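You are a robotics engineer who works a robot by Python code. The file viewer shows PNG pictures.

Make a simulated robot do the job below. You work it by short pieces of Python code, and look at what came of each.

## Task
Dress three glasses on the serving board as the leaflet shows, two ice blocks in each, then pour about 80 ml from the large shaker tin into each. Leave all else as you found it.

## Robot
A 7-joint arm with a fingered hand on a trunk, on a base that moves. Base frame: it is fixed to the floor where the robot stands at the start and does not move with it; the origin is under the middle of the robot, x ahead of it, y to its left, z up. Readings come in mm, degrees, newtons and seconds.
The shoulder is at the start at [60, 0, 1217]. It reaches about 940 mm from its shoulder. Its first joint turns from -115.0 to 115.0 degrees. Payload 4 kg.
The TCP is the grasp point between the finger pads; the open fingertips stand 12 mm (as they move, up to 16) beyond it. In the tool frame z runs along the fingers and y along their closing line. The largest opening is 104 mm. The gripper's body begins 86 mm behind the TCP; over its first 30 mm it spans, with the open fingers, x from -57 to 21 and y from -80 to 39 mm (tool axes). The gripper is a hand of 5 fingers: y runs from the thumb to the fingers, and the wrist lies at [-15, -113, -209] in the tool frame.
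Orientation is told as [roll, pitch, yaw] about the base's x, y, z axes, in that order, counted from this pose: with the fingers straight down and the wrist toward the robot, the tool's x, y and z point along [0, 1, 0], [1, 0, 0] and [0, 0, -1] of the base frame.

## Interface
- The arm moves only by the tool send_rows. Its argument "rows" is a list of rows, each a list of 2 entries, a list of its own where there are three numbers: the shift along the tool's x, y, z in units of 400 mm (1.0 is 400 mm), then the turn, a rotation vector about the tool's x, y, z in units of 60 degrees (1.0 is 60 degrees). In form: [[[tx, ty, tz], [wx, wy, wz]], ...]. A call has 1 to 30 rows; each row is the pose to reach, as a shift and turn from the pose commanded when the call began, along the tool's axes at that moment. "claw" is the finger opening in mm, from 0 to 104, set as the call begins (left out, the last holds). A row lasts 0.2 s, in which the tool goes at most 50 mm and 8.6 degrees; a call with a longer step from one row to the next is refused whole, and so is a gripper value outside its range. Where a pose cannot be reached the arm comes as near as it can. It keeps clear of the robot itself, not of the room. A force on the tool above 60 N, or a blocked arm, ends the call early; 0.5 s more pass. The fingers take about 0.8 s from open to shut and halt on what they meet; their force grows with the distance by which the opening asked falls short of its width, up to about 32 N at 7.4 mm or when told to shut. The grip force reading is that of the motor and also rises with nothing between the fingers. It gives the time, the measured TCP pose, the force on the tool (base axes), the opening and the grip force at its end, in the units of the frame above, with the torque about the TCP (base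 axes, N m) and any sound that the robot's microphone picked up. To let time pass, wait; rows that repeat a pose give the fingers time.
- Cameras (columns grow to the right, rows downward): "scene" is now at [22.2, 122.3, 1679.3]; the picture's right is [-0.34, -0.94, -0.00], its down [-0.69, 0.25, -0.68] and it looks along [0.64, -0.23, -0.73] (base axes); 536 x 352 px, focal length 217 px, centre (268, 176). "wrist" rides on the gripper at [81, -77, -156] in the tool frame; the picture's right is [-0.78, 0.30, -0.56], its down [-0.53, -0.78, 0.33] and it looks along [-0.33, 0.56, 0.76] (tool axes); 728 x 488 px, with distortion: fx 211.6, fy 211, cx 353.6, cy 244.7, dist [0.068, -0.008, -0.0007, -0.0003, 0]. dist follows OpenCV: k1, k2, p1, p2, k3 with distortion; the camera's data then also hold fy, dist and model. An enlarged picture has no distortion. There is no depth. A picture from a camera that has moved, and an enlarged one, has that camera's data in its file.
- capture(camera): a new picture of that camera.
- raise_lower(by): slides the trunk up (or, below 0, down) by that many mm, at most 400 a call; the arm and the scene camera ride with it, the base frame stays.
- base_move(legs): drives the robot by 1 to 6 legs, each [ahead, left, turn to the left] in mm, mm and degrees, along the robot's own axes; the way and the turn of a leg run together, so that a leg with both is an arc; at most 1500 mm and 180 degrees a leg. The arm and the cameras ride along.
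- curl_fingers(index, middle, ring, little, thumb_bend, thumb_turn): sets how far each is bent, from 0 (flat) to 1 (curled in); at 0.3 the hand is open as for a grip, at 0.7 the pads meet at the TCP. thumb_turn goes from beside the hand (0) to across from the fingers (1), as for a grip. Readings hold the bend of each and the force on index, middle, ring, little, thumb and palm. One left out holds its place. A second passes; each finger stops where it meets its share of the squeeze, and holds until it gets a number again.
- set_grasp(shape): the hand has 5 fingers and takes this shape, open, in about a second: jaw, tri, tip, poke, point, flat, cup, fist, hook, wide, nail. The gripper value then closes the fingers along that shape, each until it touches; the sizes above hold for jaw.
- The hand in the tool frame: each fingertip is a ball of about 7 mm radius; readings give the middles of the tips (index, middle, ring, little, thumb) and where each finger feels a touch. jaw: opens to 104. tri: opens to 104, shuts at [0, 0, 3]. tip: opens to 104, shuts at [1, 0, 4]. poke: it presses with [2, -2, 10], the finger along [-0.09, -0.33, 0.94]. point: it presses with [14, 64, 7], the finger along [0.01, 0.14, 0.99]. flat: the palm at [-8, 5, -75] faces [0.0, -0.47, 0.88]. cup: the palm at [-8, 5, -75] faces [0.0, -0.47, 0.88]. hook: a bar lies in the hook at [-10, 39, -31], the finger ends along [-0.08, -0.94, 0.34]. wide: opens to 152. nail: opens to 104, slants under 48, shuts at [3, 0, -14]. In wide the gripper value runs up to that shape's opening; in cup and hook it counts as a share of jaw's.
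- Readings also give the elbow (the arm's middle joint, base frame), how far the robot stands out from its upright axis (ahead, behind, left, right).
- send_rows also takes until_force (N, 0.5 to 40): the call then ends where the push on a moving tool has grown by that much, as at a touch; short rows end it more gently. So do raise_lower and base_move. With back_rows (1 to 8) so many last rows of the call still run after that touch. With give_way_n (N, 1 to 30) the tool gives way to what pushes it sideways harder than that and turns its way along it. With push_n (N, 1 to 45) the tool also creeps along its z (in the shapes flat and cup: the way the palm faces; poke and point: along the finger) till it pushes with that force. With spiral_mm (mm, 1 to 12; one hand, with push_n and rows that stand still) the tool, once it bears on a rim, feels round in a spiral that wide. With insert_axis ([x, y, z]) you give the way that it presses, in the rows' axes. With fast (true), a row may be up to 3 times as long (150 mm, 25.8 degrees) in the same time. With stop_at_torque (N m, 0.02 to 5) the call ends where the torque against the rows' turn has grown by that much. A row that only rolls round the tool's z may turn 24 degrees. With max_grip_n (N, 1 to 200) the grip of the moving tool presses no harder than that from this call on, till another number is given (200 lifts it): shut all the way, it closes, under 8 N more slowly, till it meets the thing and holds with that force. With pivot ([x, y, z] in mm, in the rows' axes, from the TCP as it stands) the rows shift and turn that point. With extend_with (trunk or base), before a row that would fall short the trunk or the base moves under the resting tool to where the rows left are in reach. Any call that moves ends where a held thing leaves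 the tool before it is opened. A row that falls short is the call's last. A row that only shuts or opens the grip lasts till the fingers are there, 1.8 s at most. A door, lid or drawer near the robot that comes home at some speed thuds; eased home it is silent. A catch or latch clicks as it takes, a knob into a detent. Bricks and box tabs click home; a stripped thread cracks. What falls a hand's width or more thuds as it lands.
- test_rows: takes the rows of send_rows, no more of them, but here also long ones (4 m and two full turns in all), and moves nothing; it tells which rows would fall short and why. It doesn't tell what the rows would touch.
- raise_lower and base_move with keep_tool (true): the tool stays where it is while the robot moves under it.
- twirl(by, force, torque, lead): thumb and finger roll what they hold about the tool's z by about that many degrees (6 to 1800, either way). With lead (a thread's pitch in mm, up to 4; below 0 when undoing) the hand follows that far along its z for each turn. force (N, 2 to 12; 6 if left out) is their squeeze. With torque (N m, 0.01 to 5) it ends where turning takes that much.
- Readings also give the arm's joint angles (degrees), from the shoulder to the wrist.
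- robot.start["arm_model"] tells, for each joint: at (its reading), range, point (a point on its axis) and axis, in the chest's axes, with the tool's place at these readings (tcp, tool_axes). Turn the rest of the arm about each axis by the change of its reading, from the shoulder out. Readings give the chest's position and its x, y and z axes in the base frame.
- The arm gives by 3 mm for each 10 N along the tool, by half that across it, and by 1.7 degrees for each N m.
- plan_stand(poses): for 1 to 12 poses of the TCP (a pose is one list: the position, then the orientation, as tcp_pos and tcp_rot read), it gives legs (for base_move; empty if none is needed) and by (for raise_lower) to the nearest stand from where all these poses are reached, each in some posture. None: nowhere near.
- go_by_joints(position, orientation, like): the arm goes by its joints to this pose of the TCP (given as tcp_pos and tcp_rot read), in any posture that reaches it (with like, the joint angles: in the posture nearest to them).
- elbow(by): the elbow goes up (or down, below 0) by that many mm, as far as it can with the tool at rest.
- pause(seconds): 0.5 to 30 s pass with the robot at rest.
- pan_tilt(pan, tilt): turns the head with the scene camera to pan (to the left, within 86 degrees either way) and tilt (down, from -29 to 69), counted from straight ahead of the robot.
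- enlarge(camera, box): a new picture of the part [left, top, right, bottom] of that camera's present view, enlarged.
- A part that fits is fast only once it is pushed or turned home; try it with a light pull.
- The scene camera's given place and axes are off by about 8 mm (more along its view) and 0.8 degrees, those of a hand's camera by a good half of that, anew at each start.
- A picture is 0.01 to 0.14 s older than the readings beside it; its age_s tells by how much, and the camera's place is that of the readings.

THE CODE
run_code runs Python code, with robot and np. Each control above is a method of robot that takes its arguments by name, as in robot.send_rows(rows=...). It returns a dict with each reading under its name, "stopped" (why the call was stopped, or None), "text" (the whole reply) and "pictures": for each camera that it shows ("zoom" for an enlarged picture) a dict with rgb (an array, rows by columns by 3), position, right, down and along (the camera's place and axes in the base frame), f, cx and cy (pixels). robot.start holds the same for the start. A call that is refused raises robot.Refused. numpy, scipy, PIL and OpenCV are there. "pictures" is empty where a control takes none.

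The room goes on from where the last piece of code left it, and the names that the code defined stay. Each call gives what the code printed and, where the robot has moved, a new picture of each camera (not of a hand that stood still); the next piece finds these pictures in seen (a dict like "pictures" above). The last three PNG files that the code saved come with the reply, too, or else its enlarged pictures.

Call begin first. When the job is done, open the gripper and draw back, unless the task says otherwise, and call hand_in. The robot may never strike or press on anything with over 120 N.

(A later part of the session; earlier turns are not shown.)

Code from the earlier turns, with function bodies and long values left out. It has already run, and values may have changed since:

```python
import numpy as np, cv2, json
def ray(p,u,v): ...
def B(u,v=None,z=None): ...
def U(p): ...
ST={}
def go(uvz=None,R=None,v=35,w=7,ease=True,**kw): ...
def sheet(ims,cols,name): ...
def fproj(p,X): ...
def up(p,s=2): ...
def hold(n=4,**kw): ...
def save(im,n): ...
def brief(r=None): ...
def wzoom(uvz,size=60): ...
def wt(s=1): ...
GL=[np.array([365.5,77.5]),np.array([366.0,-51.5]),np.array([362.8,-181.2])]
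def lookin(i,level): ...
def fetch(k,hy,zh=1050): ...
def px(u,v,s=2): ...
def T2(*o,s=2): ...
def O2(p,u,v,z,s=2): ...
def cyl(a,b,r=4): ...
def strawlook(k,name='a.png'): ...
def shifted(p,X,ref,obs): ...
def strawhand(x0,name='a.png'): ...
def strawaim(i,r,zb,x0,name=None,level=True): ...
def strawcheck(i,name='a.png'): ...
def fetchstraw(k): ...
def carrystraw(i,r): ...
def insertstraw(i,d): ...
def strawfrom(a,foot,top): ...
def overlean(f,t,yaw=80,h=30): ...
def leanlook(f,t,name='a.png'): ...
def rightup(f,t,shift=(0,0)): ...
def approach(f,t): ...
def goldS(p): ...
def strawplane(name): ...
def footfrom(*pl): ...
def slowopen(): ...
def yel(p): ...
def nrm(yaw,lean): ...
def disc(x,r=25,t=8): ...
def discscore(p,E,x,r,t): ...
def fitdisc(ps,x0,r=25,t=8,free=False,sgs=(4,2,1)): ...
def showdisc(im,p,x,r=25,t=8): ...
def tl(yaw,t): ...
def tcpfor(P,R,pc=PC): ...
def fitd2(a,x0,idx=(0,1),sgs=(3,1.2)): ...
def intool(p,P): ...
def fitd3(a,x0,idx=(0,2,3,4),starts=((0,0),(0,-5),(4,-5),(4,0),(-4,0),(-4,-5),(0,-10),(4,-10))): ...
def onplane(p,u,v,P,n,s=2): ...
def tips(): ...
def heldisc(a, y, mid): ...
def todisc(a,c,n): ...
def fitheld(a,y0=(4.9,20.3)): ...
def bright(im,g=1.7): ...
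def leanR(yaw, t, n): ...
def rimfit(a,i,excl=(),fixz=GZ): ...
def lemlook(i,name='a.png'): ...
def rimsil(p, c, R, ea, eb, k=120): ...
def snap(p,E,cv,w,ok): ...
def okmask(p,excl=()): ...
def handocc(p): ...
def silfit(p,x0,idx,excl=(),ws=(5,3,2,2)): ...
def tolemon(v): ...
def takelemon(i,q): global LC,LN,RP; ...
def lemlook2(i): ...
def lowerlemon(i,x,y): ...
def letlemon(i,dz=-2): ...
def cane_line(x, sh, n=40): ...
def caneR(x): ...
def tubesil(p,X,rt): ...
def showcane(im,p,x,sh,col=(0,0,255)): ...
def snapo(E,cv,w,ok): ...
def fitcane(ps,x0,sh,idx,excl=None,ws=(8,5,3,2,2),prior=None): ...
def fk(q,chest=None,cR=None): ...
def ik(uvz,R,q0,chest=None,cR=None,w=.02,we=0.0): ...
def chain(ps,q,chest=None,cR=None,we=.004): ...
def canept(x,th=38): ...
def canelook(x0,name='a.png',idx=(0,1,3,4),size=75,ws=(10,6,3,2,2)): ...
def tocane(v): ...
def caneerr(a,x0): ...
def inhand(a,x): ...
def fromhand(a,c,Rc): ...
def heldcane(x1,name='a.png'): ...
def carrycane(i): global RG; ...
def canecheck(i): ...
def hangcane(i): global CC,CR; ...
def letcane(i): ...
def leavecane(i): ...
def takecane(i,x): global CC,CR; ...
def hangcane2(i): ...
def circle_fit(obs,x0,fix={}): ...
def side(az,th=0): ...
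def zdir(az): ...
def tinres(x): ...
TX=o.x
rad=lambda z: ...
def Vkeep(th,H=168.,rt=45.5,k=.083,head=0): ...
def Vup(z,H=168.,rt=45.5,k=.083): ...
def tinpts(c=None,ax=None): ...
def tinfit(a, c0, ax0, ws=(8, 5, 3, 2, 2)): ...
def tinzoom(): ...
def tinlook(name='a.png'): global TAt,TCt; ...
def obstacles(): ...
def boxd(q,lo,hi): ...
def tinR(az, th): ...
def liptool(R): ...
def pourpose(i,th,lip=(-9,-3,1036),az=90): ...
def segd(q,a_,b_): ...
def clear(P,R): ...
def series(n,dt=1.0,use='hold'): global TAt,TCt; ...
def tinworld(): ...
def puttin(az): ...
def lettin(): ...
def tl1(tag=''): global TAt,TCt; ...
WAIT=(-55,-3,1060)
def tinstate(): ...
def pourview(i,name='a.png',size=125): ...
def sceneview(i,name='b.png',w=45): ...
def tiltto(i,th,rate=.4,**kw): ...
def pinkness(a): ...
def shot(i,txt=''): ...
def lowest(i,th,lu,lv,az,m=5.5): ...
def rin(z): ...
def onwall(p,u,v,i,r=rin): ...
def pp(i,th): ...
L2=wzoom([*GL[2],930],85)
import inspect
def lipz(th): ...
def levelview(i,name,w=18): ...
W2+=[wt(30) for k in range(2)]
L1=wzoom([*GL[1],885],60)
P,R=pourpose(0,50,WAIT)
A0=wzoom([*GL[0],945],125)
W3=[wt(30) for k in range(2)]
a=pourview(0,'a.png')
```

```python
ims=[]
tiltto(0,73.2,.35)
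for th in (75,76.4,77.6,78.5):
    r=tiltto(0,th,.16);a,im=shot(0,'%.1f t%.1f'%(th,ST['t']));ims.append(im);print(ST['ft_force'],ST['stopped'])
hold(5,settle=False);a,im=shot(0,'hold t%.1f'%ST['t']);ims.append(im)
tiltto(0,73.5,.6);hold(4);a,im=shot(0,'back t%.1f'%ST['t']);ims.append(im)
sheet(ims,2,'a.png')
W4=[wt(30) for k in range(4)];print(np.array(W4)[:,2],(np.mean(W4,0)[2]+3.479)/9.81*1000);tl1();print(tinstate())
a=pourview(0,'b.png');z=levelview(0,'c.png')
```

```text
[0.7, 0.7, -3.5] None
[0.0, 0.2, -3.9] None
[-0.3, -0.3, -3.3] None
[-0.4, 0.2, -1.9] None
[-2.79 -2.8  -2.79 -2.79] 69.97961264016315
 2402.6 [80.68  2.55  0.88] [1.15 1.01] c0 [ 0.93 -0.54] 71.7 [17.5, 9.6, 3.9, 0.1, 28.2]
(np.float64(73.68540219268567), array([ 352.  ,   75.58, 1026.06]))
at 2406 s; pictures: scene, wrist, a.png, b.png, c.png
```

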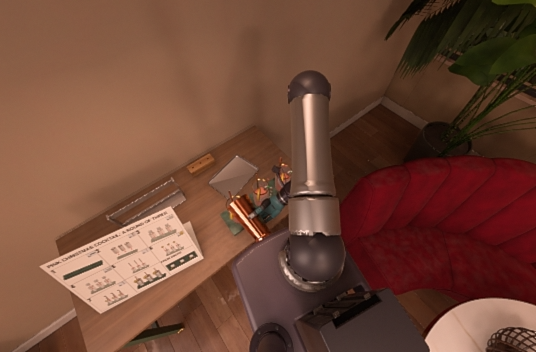

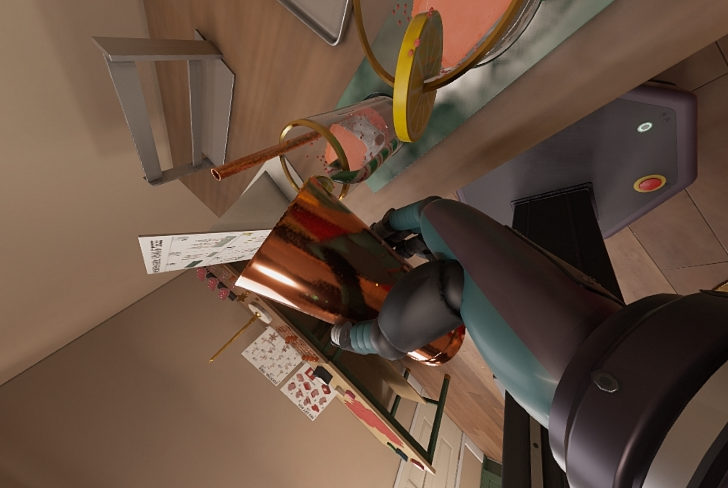

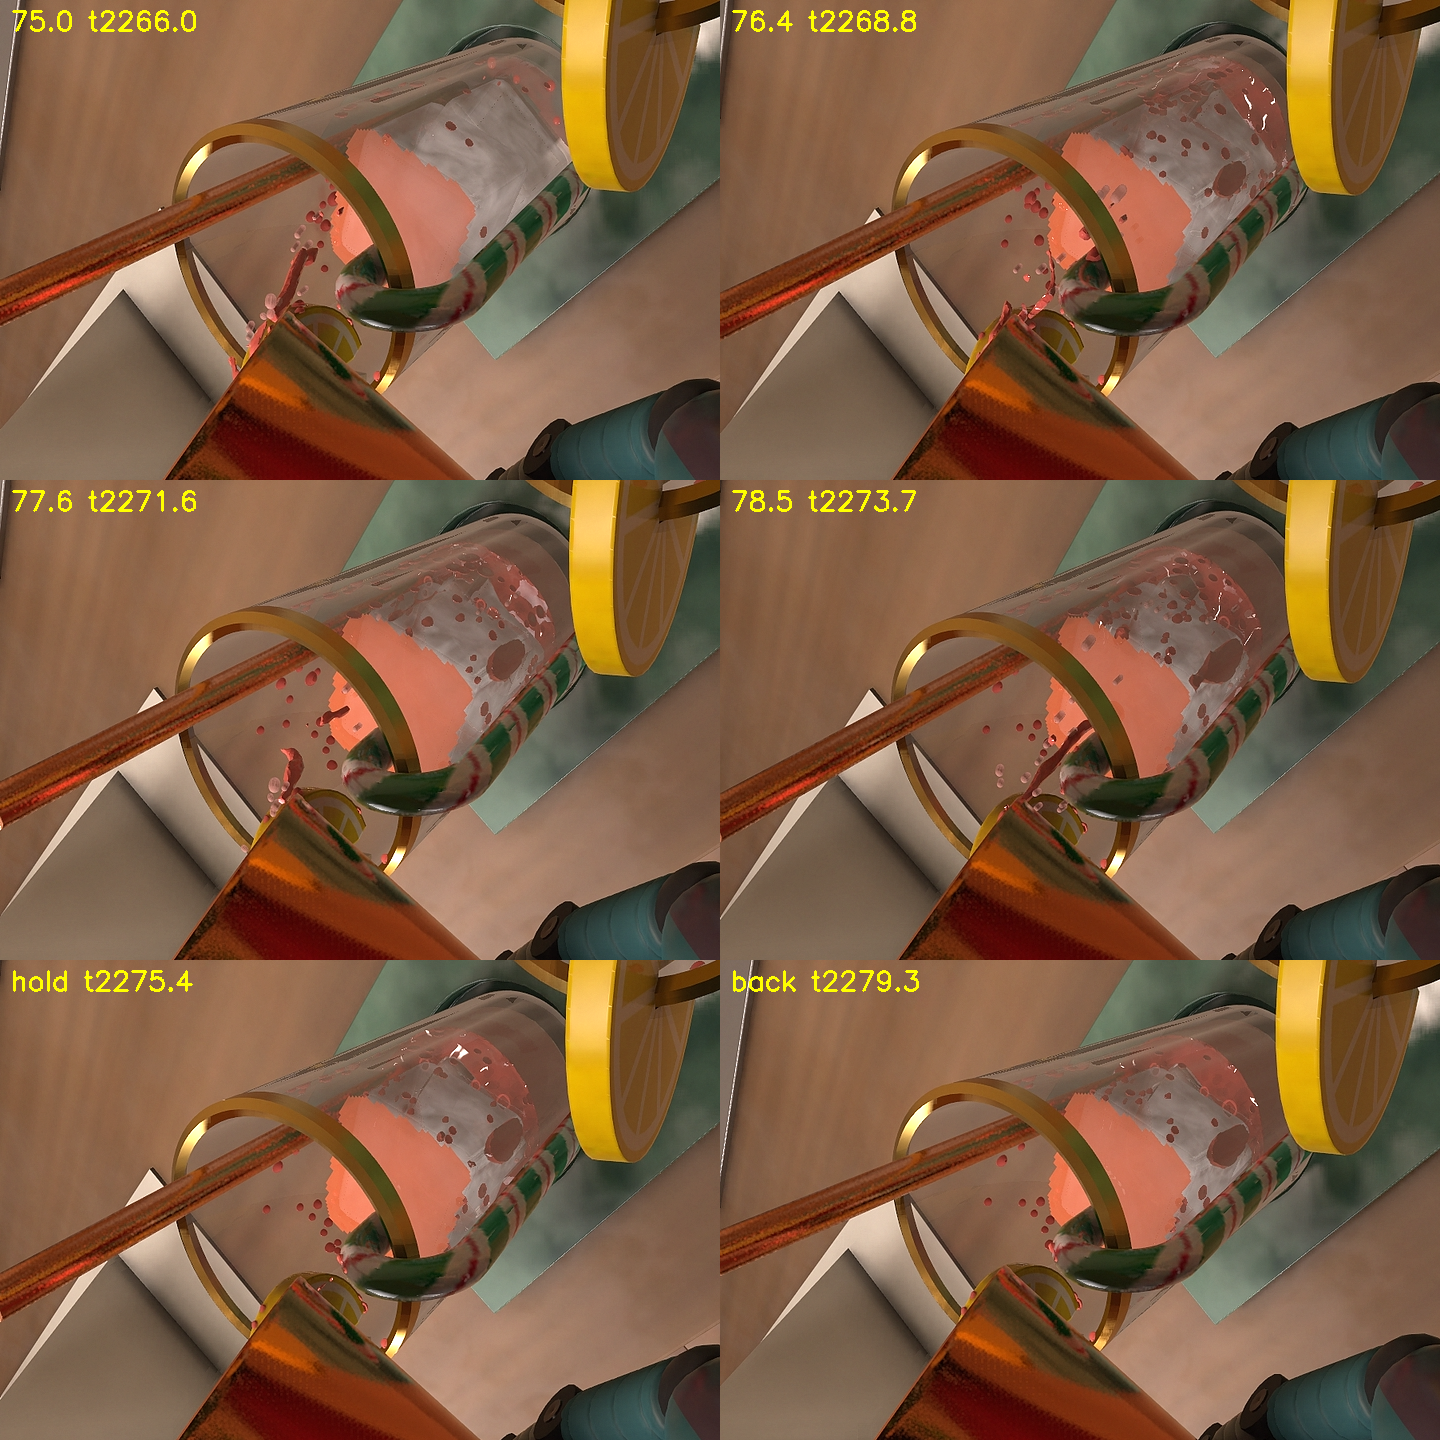

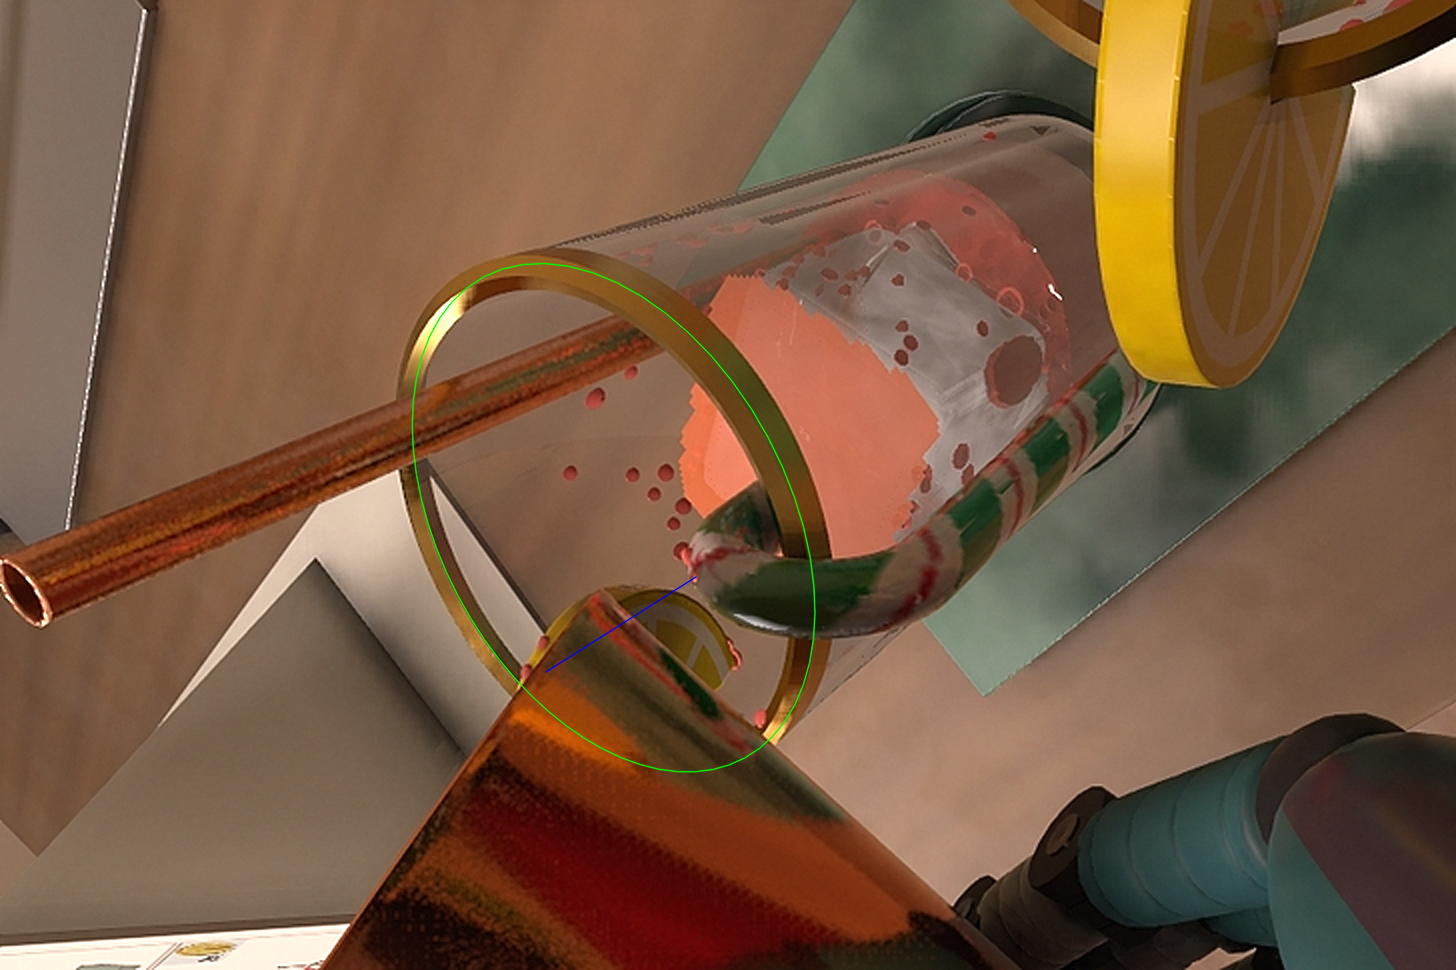

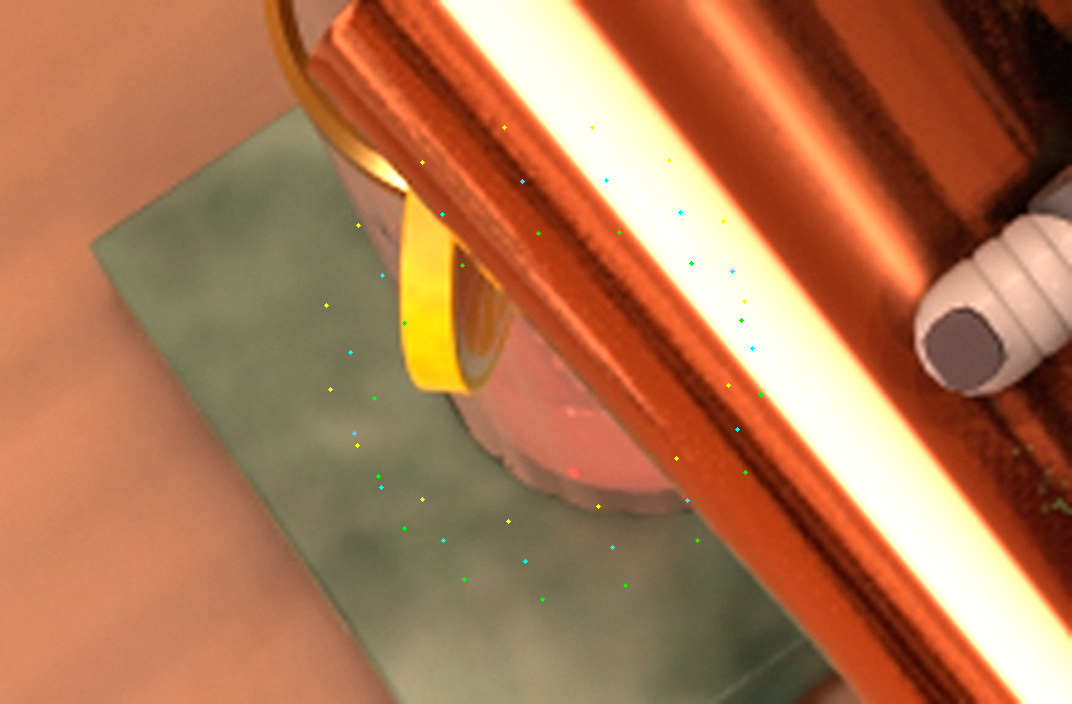

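```python
ims=[]
tiltto(0,77.8,.35)
for th in (79.2,):
    tiltto(0,th,.16);a,im=shot(0,'%.1f t%.1f'%(th,ST['t']));ims.append(im)
hold(5,settle=False);a,im=shot(0,'hold t%.1f'%ST['t']);ims.append(im)
tiltto(0,74,.6);hold(4)
sheet(ims,2,'a.png')
W5=[wt(30) for k in range(4)];print(np.array(W5)[:,2],(np.mean(W5,0)[2]+3.479)/9.81*1000);tl1();print(tinstate())
a=pourview(0,'b.png')
```

```text
[-2.69 -2.59 -2.61 -2.58] 87.81855249745162
 2542.2 [81.1   2.56  0.68] [0.98 0.64] c0 [ 1.18 -0.22] 71.7 [17.5, 9.4, 3.9, 0.0, 28.3]
(np.float64(73.90866890440059), array([ 352.13,   75.39, 1026.52]))
at 2543 s; pictures: scene, wrist, a.png, b.png
```

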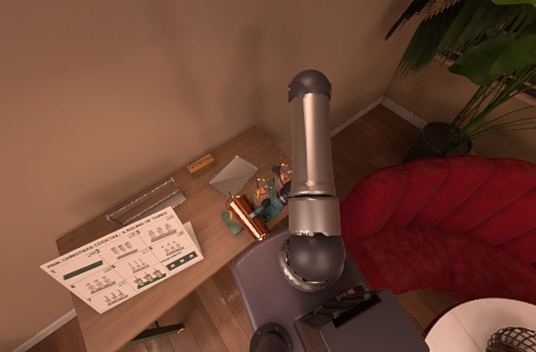

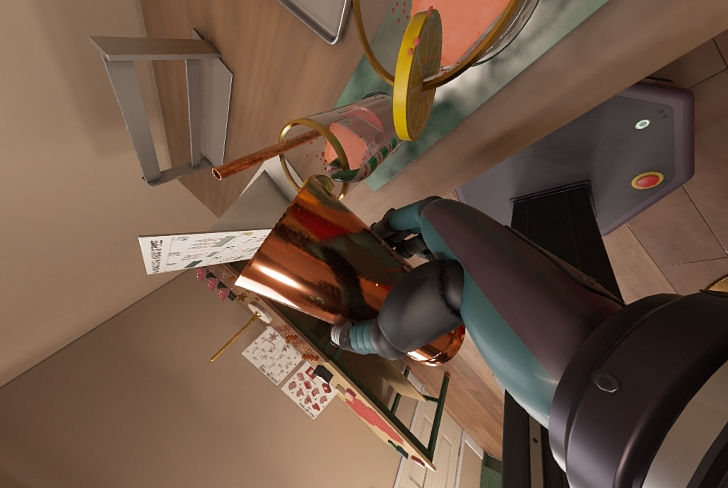

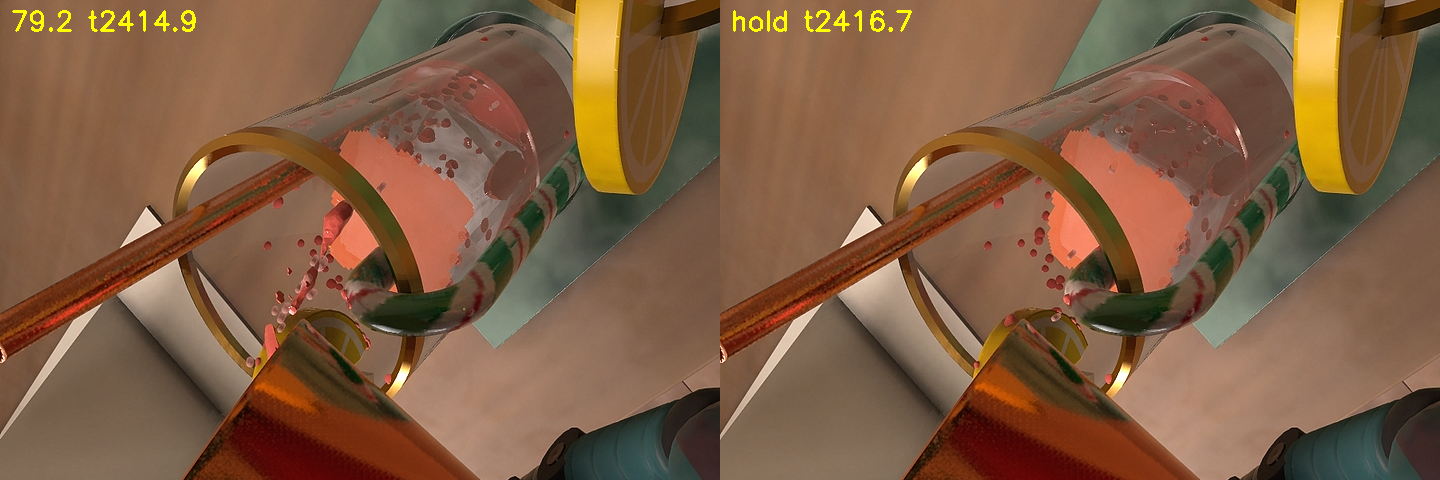

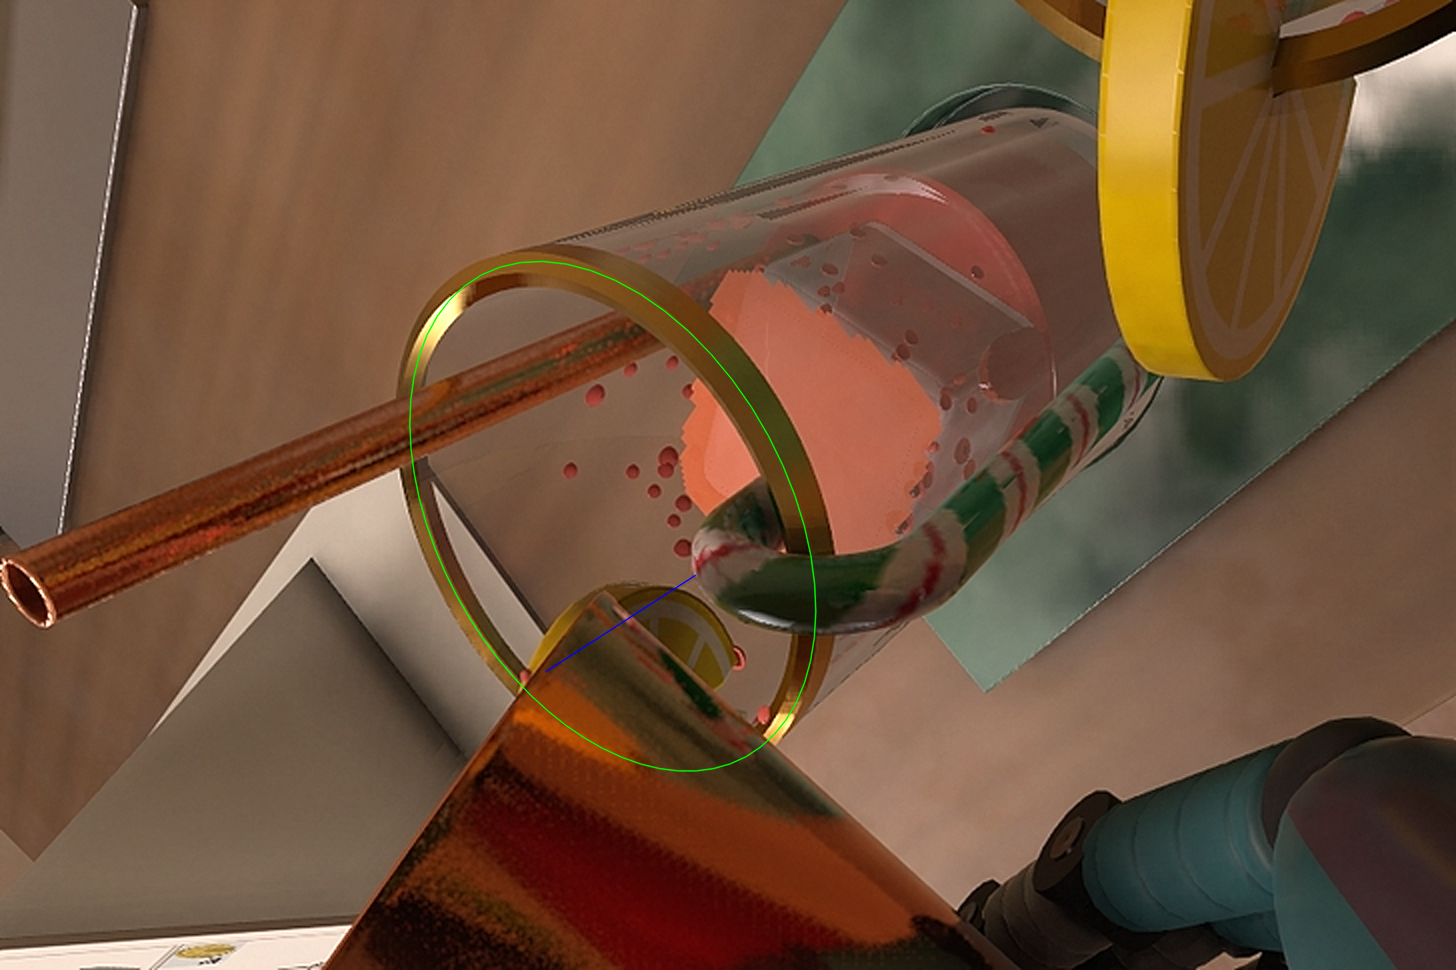

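```python
W5+=[wt(30) for k in range(3)];print(np.array(W5)[:,2],(np.mean(W5,0)[2]+3.479)/9.81*1000)
tiltto(0,58,.8);go(*pourpose(0,50,WAIT),v=6,w=1.2);brief();tl1()
A0=wzoom([*GL[0],945],125);save(bright(up(A0),1.4),'a.png')
L0=wzoom([*GL[0],885],60);save(bright(up(L0),1.6),'b.png')
```

```text
[-2.69 -2.59 -2.61 -2.58 -2.64 -2.6  -2.61] 87.85495849716035
t 2646.0 stop None uvz [ 217.41   77.92 1042.8 ] bel [ 217.5    77.59 1043.88] rpyT [90.7 49.   0.3] F [0.0, -0.8, -2.5] w 71.7 ff [17.3, 9.3, 3.9, 0.0, 28.5, 0.0] J [41, 78, -2, 121, 72, 58, -69] elb [ 208. -217. 1447.] ['touch: [[5.0, 39.1, 4.1], [-10.1, 39.1, 3.7], [-27.1, 36.1, 0.1], -, [0.1, -38.3, 3.4]]']
 2646.0 [80.89  2.92  0.8 ] [1.32 0.7 ] c0 [ 1.05 -0.19] 71.7 [17.3, 9.3, 3.9, 0.0, 28.5]
at 2646 s; pictures: scene, wrist, a.png, b.png
```

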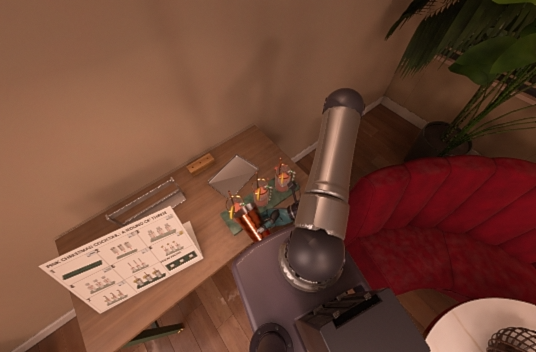

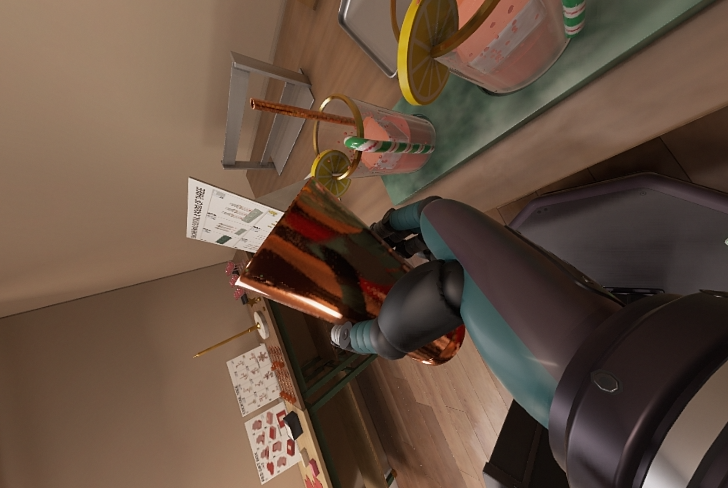

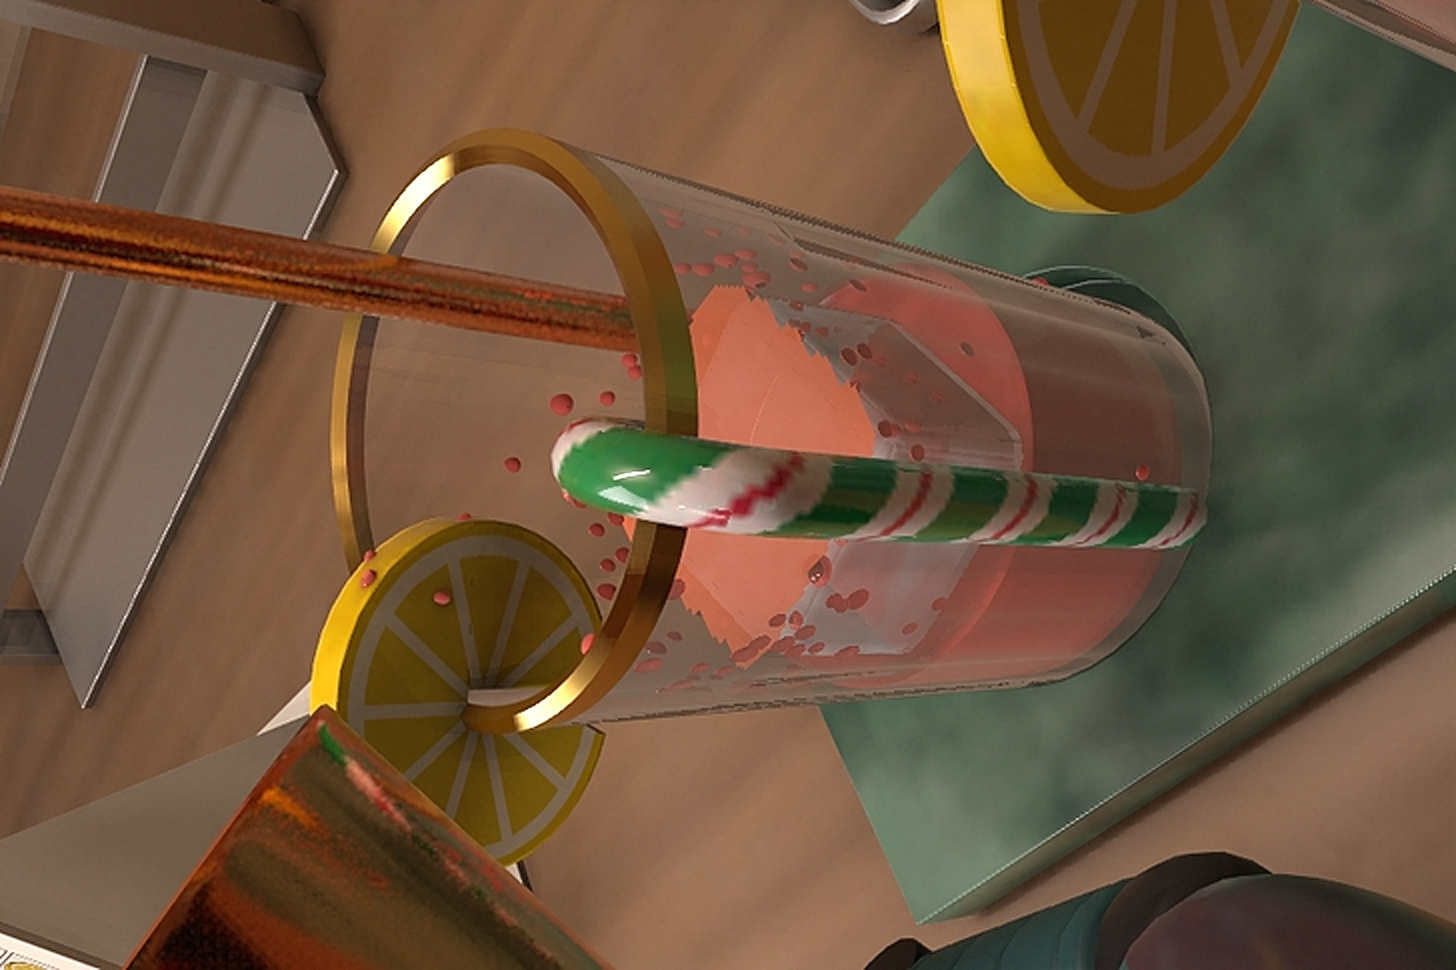

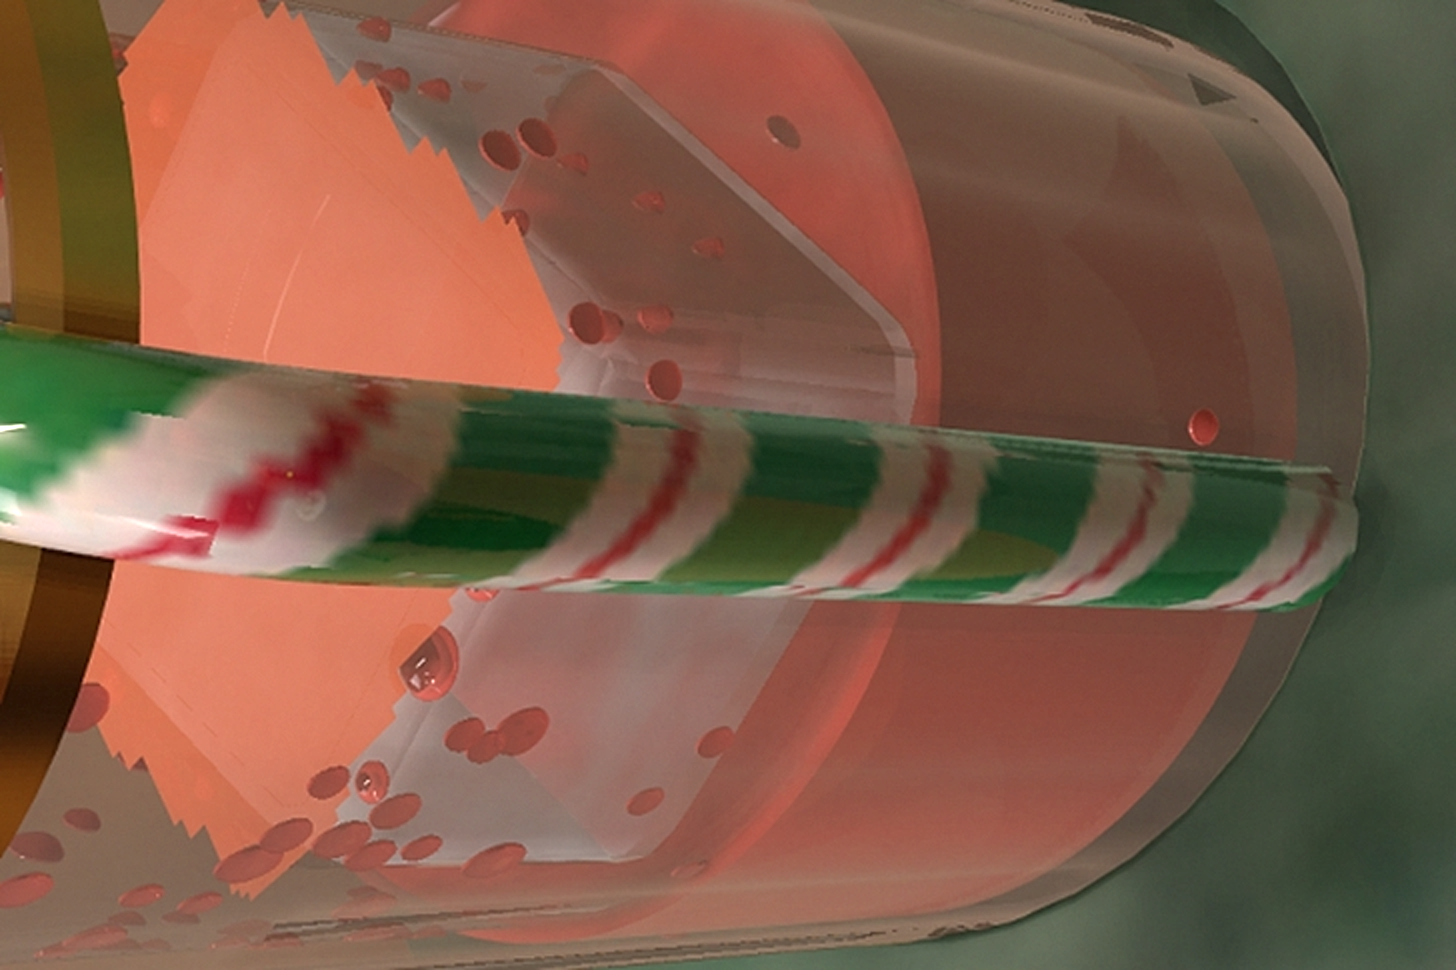

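```python
print(onwall(L0,941,370,0),onwall(L0,1297,380,0))
def onz(p,u,v,z):
    o,d=ray(p,*px(u,v));o=U(o);d=U(d);return o+d*(z-o[2])/d[2]
c1,c2=onz(L1,592,140,911.3),onz(L1,495,920,911.3);print(c1,c2,np.linalg.norm(c1-c2))
c=[onz(L0,*q,910) for q in ((600,68),(900,335),(640,855))];print(c,np.linalg.norm(c[0]-c[1]),np.linalg.norm(c[1]-c[2]),np.linalg.norm(c[0]-c[2]))
go(*pourpose(2,50,WAIT),v=10,w=1);brief();tl1()
A2=wzoom([*GL[2],945],125);L2w=wzoom([*GL[2],885],60);save(bright(up(L2w),1.6),'b.png')
LU,LV=-12.5,-4.5
print([clear(*pp(2,t)) for t in (60,70,76,80,81)])
go(*pp(2,60),v=4,w=.8,until_force=3);brief();tl1();tiltto(2,76,.5);hold(4);tl1();print(tinstate(),GL[2])
W6=[wt(30) for k in range(2)];print(np.array(W6)[:,2])
a=pourview(2,'a.png')
```

```text
[349.14  51.11 906.34] [352.56  51.13 854.17]
[380.56 -69.61 911.3 ] [340.22 -32.68 911.3 ] 54.687474604630154
[array([383.74,  61.91, 910.  ]), array([351.46,  50.82, 910.  ]), array([335.19,  87.11, 910.  ])] 34.1339748220532 39.76885091432805 54.70664050242316
t 2656.3 stop None uvz [ 213.84 -187.3  1042.8 ] bel [ 214.31 -185.54 1043.83] rpyT [90.8 49.   0.3] F [0.6, 0.5, -3.8] w 71.5 ff [17.3, 9.3, 3.9, 0.0, 28.4, 0.0] J [50, 80, -16, 80, 51, 88, -41] elb [ 160. -253. 1434.] ['touch: [[4.3, 40.0, 3.9], [-10.1, 37.8, 4.1], [-26.8, 37.5, 0.0], -, [-0.1, -38.1, 3.3]]']
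 2656.3 [80.93  2.83  0.39] [1.26 0.52] c0 [ 1.05 -0.34] 71.5 [17.3, 9.3, 3.9, 0.0, 28.4]
[(7.0, 'lemon2', 18.3, 'cane2'), (6.1, 'lemon2', 24.4, 'cane2'), (6.4, 'lemon2', 28.0, 'cane2'), (6.4, 'lemon2', 30.2, 'cane2'), (6.5, 'lemon2', 30.8, 'cane2')]
t 2661.5 stop None uvz [ 254.76 -188.94 1030.  ] bel [ 255.41 -188.2  1030.58] rpyT [90.3 58.3  0.7] F [0.2, 0.7, -2.5] w 71.5 ff [17.3, 9.3, 3.9, 0.1, 28.2, 0.1] J [44, 82, -17, 76, 52, 87, -29] elb [ 191. -230. 1427.] ['touch: [[5.0, 39.8, 4.1], [-10.1, 37.2, 4.5], [-26.8, 37.2, -0.4], -, [-0.3, -38.5, 3.1]]']
 2661.5 [80.85  2.89  0.47] [1.34 0.6 ] c0 [ 0.99 -0.37] 71.5 [17.3, 9.3, 3.9, 0.1, 28.2]
 2670.4 [80.72  2.99  0.61] [1.58 0.86] c0 [ 0.76 -0.6 ] 71.5 [17.5, 9.4, 4.0, 0.0, 28.2]
(np.float64(76.18195985097579), array([ 349.19, -186.72, 1026.02])) [ 361.8 -182.2]
[-2.66 -2.59]
at 2731 s; pictures: scene, wrist, b.png, a.png
```

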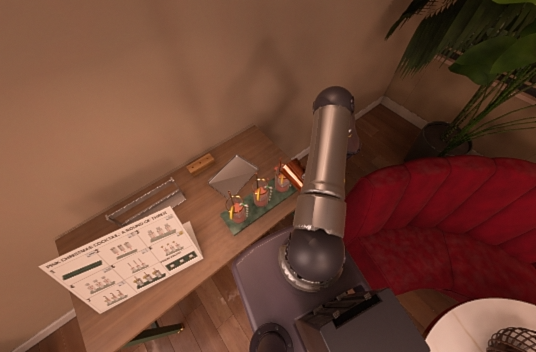

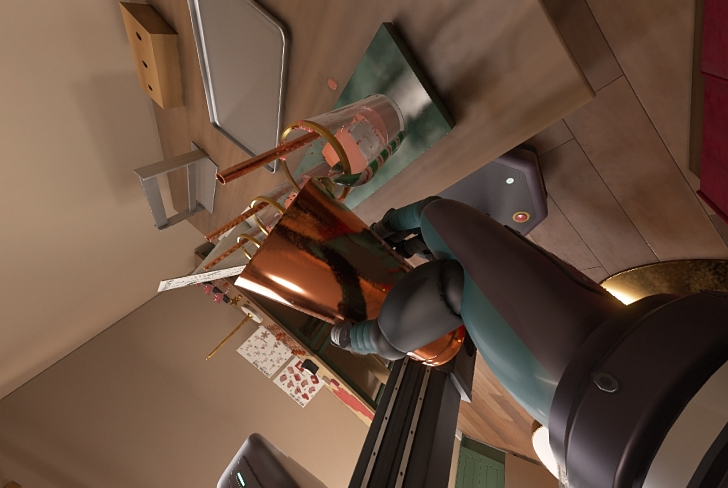

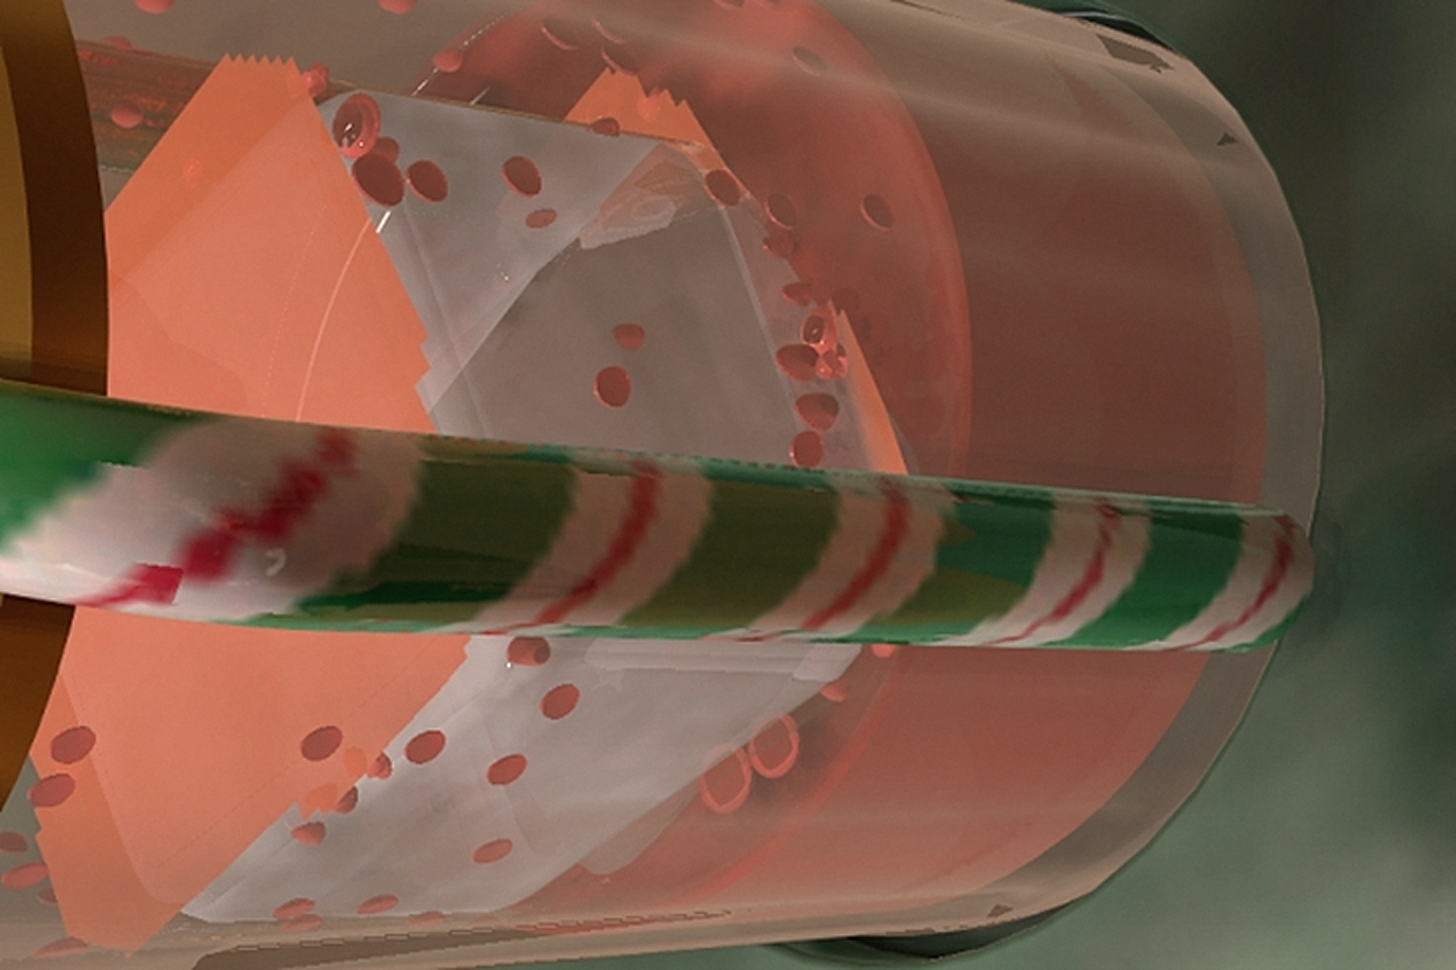

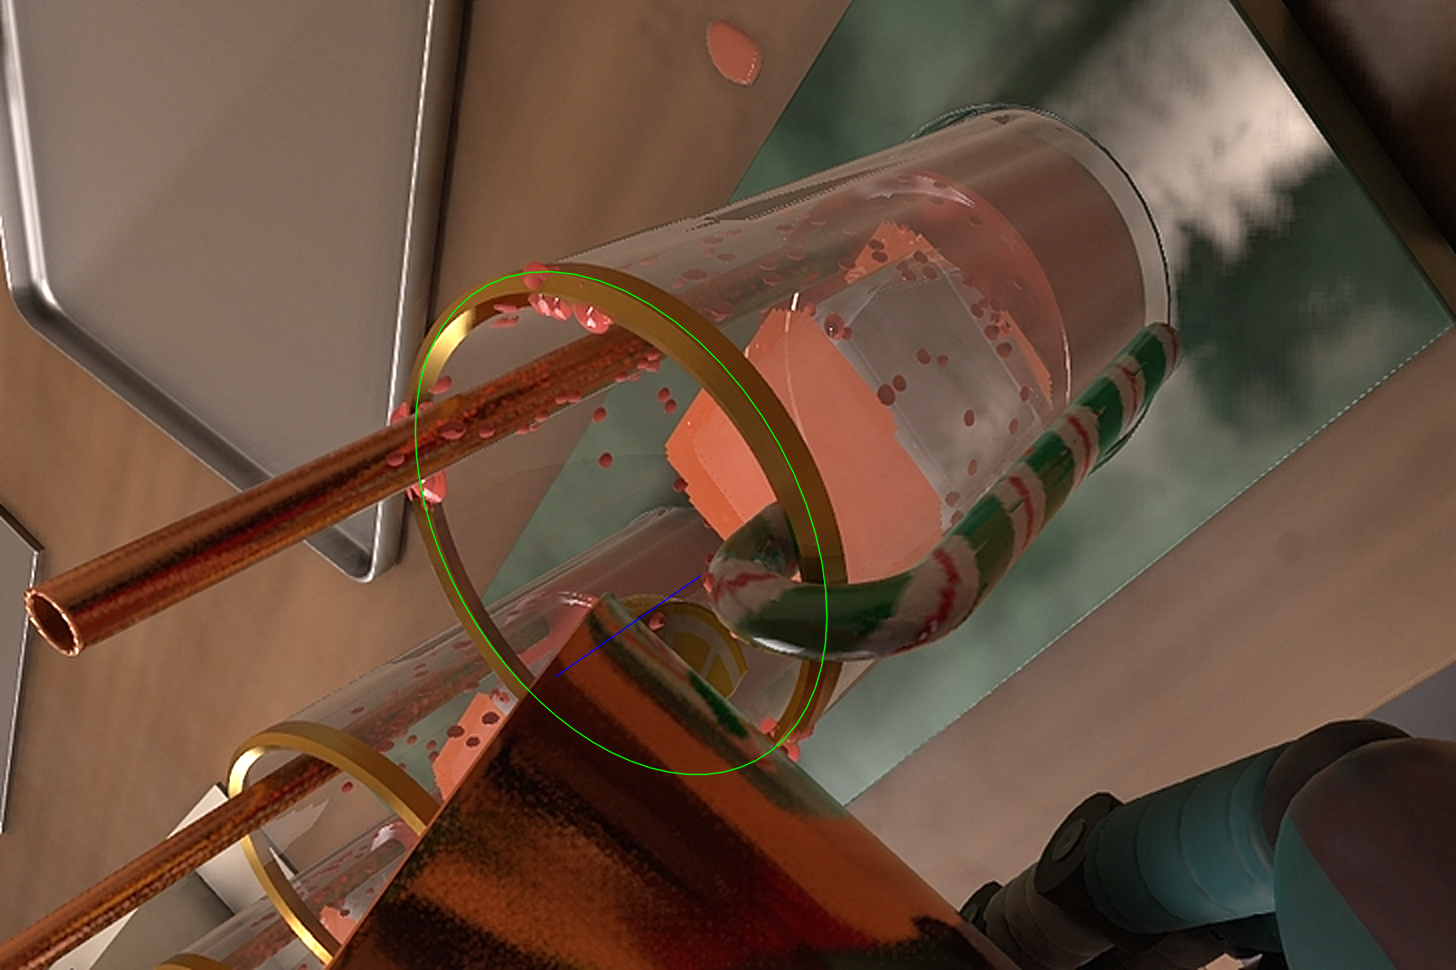

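```python
from scipy.ndimage import map_coordinates,gaussian_filter1d
def level(i,angs=np.arange(246,276,1.)):
    a=wzoom([*GL[i],890],60);zs=np.arange(845,925,.1);S=[]
    for an in np.radians(angs):
        P=np.c_[GL[i][0]+rin(zs)*np.cos(an),GL[i][1]+rin(zs)*np.sin(an),zs];q=fproj(a,B(P))
        S.append([map_coordinates(a['rgb'][...,c].astype(float),[q[:,1],q[:,0]],order=1) for c in range(3)])
    S=np.array(S);pr=np.median(S[:,0]-S[:,1],0);g=gaussian_filter1d(pr,5,order=1)
    m=(zs>885)&(zs<915);top=zs[m][g[m].argmax()];m=(zs<865)&(zs>847);bot=zs[m][g[m].argmax()]
    strip=cv2.resize(S.transpose(2,0,1)[::-1].astype(np.uint8),(120,800));return top,bot,bright(strip,1.6),a
t,b,s,a=level(2);print(t,b,t-b);strips=[s]
tiltto(2,78,.2);hold(8);t,b,s,a=level(2);print(tinstate()[0],t,b,t-b);strips.append(s);D0=t-b
sheet(strips,len(strips),'a.png');save(bright(up(a),1.5),'b.png')
```

```text
900.1000000000125 857.1000000000028 43.00000000000978
78.04288436256039 901.1000000000128 847.0000000000005 54.1000000000123
at 2735 s; pictures: scene, wrist, a.png, b.png
```

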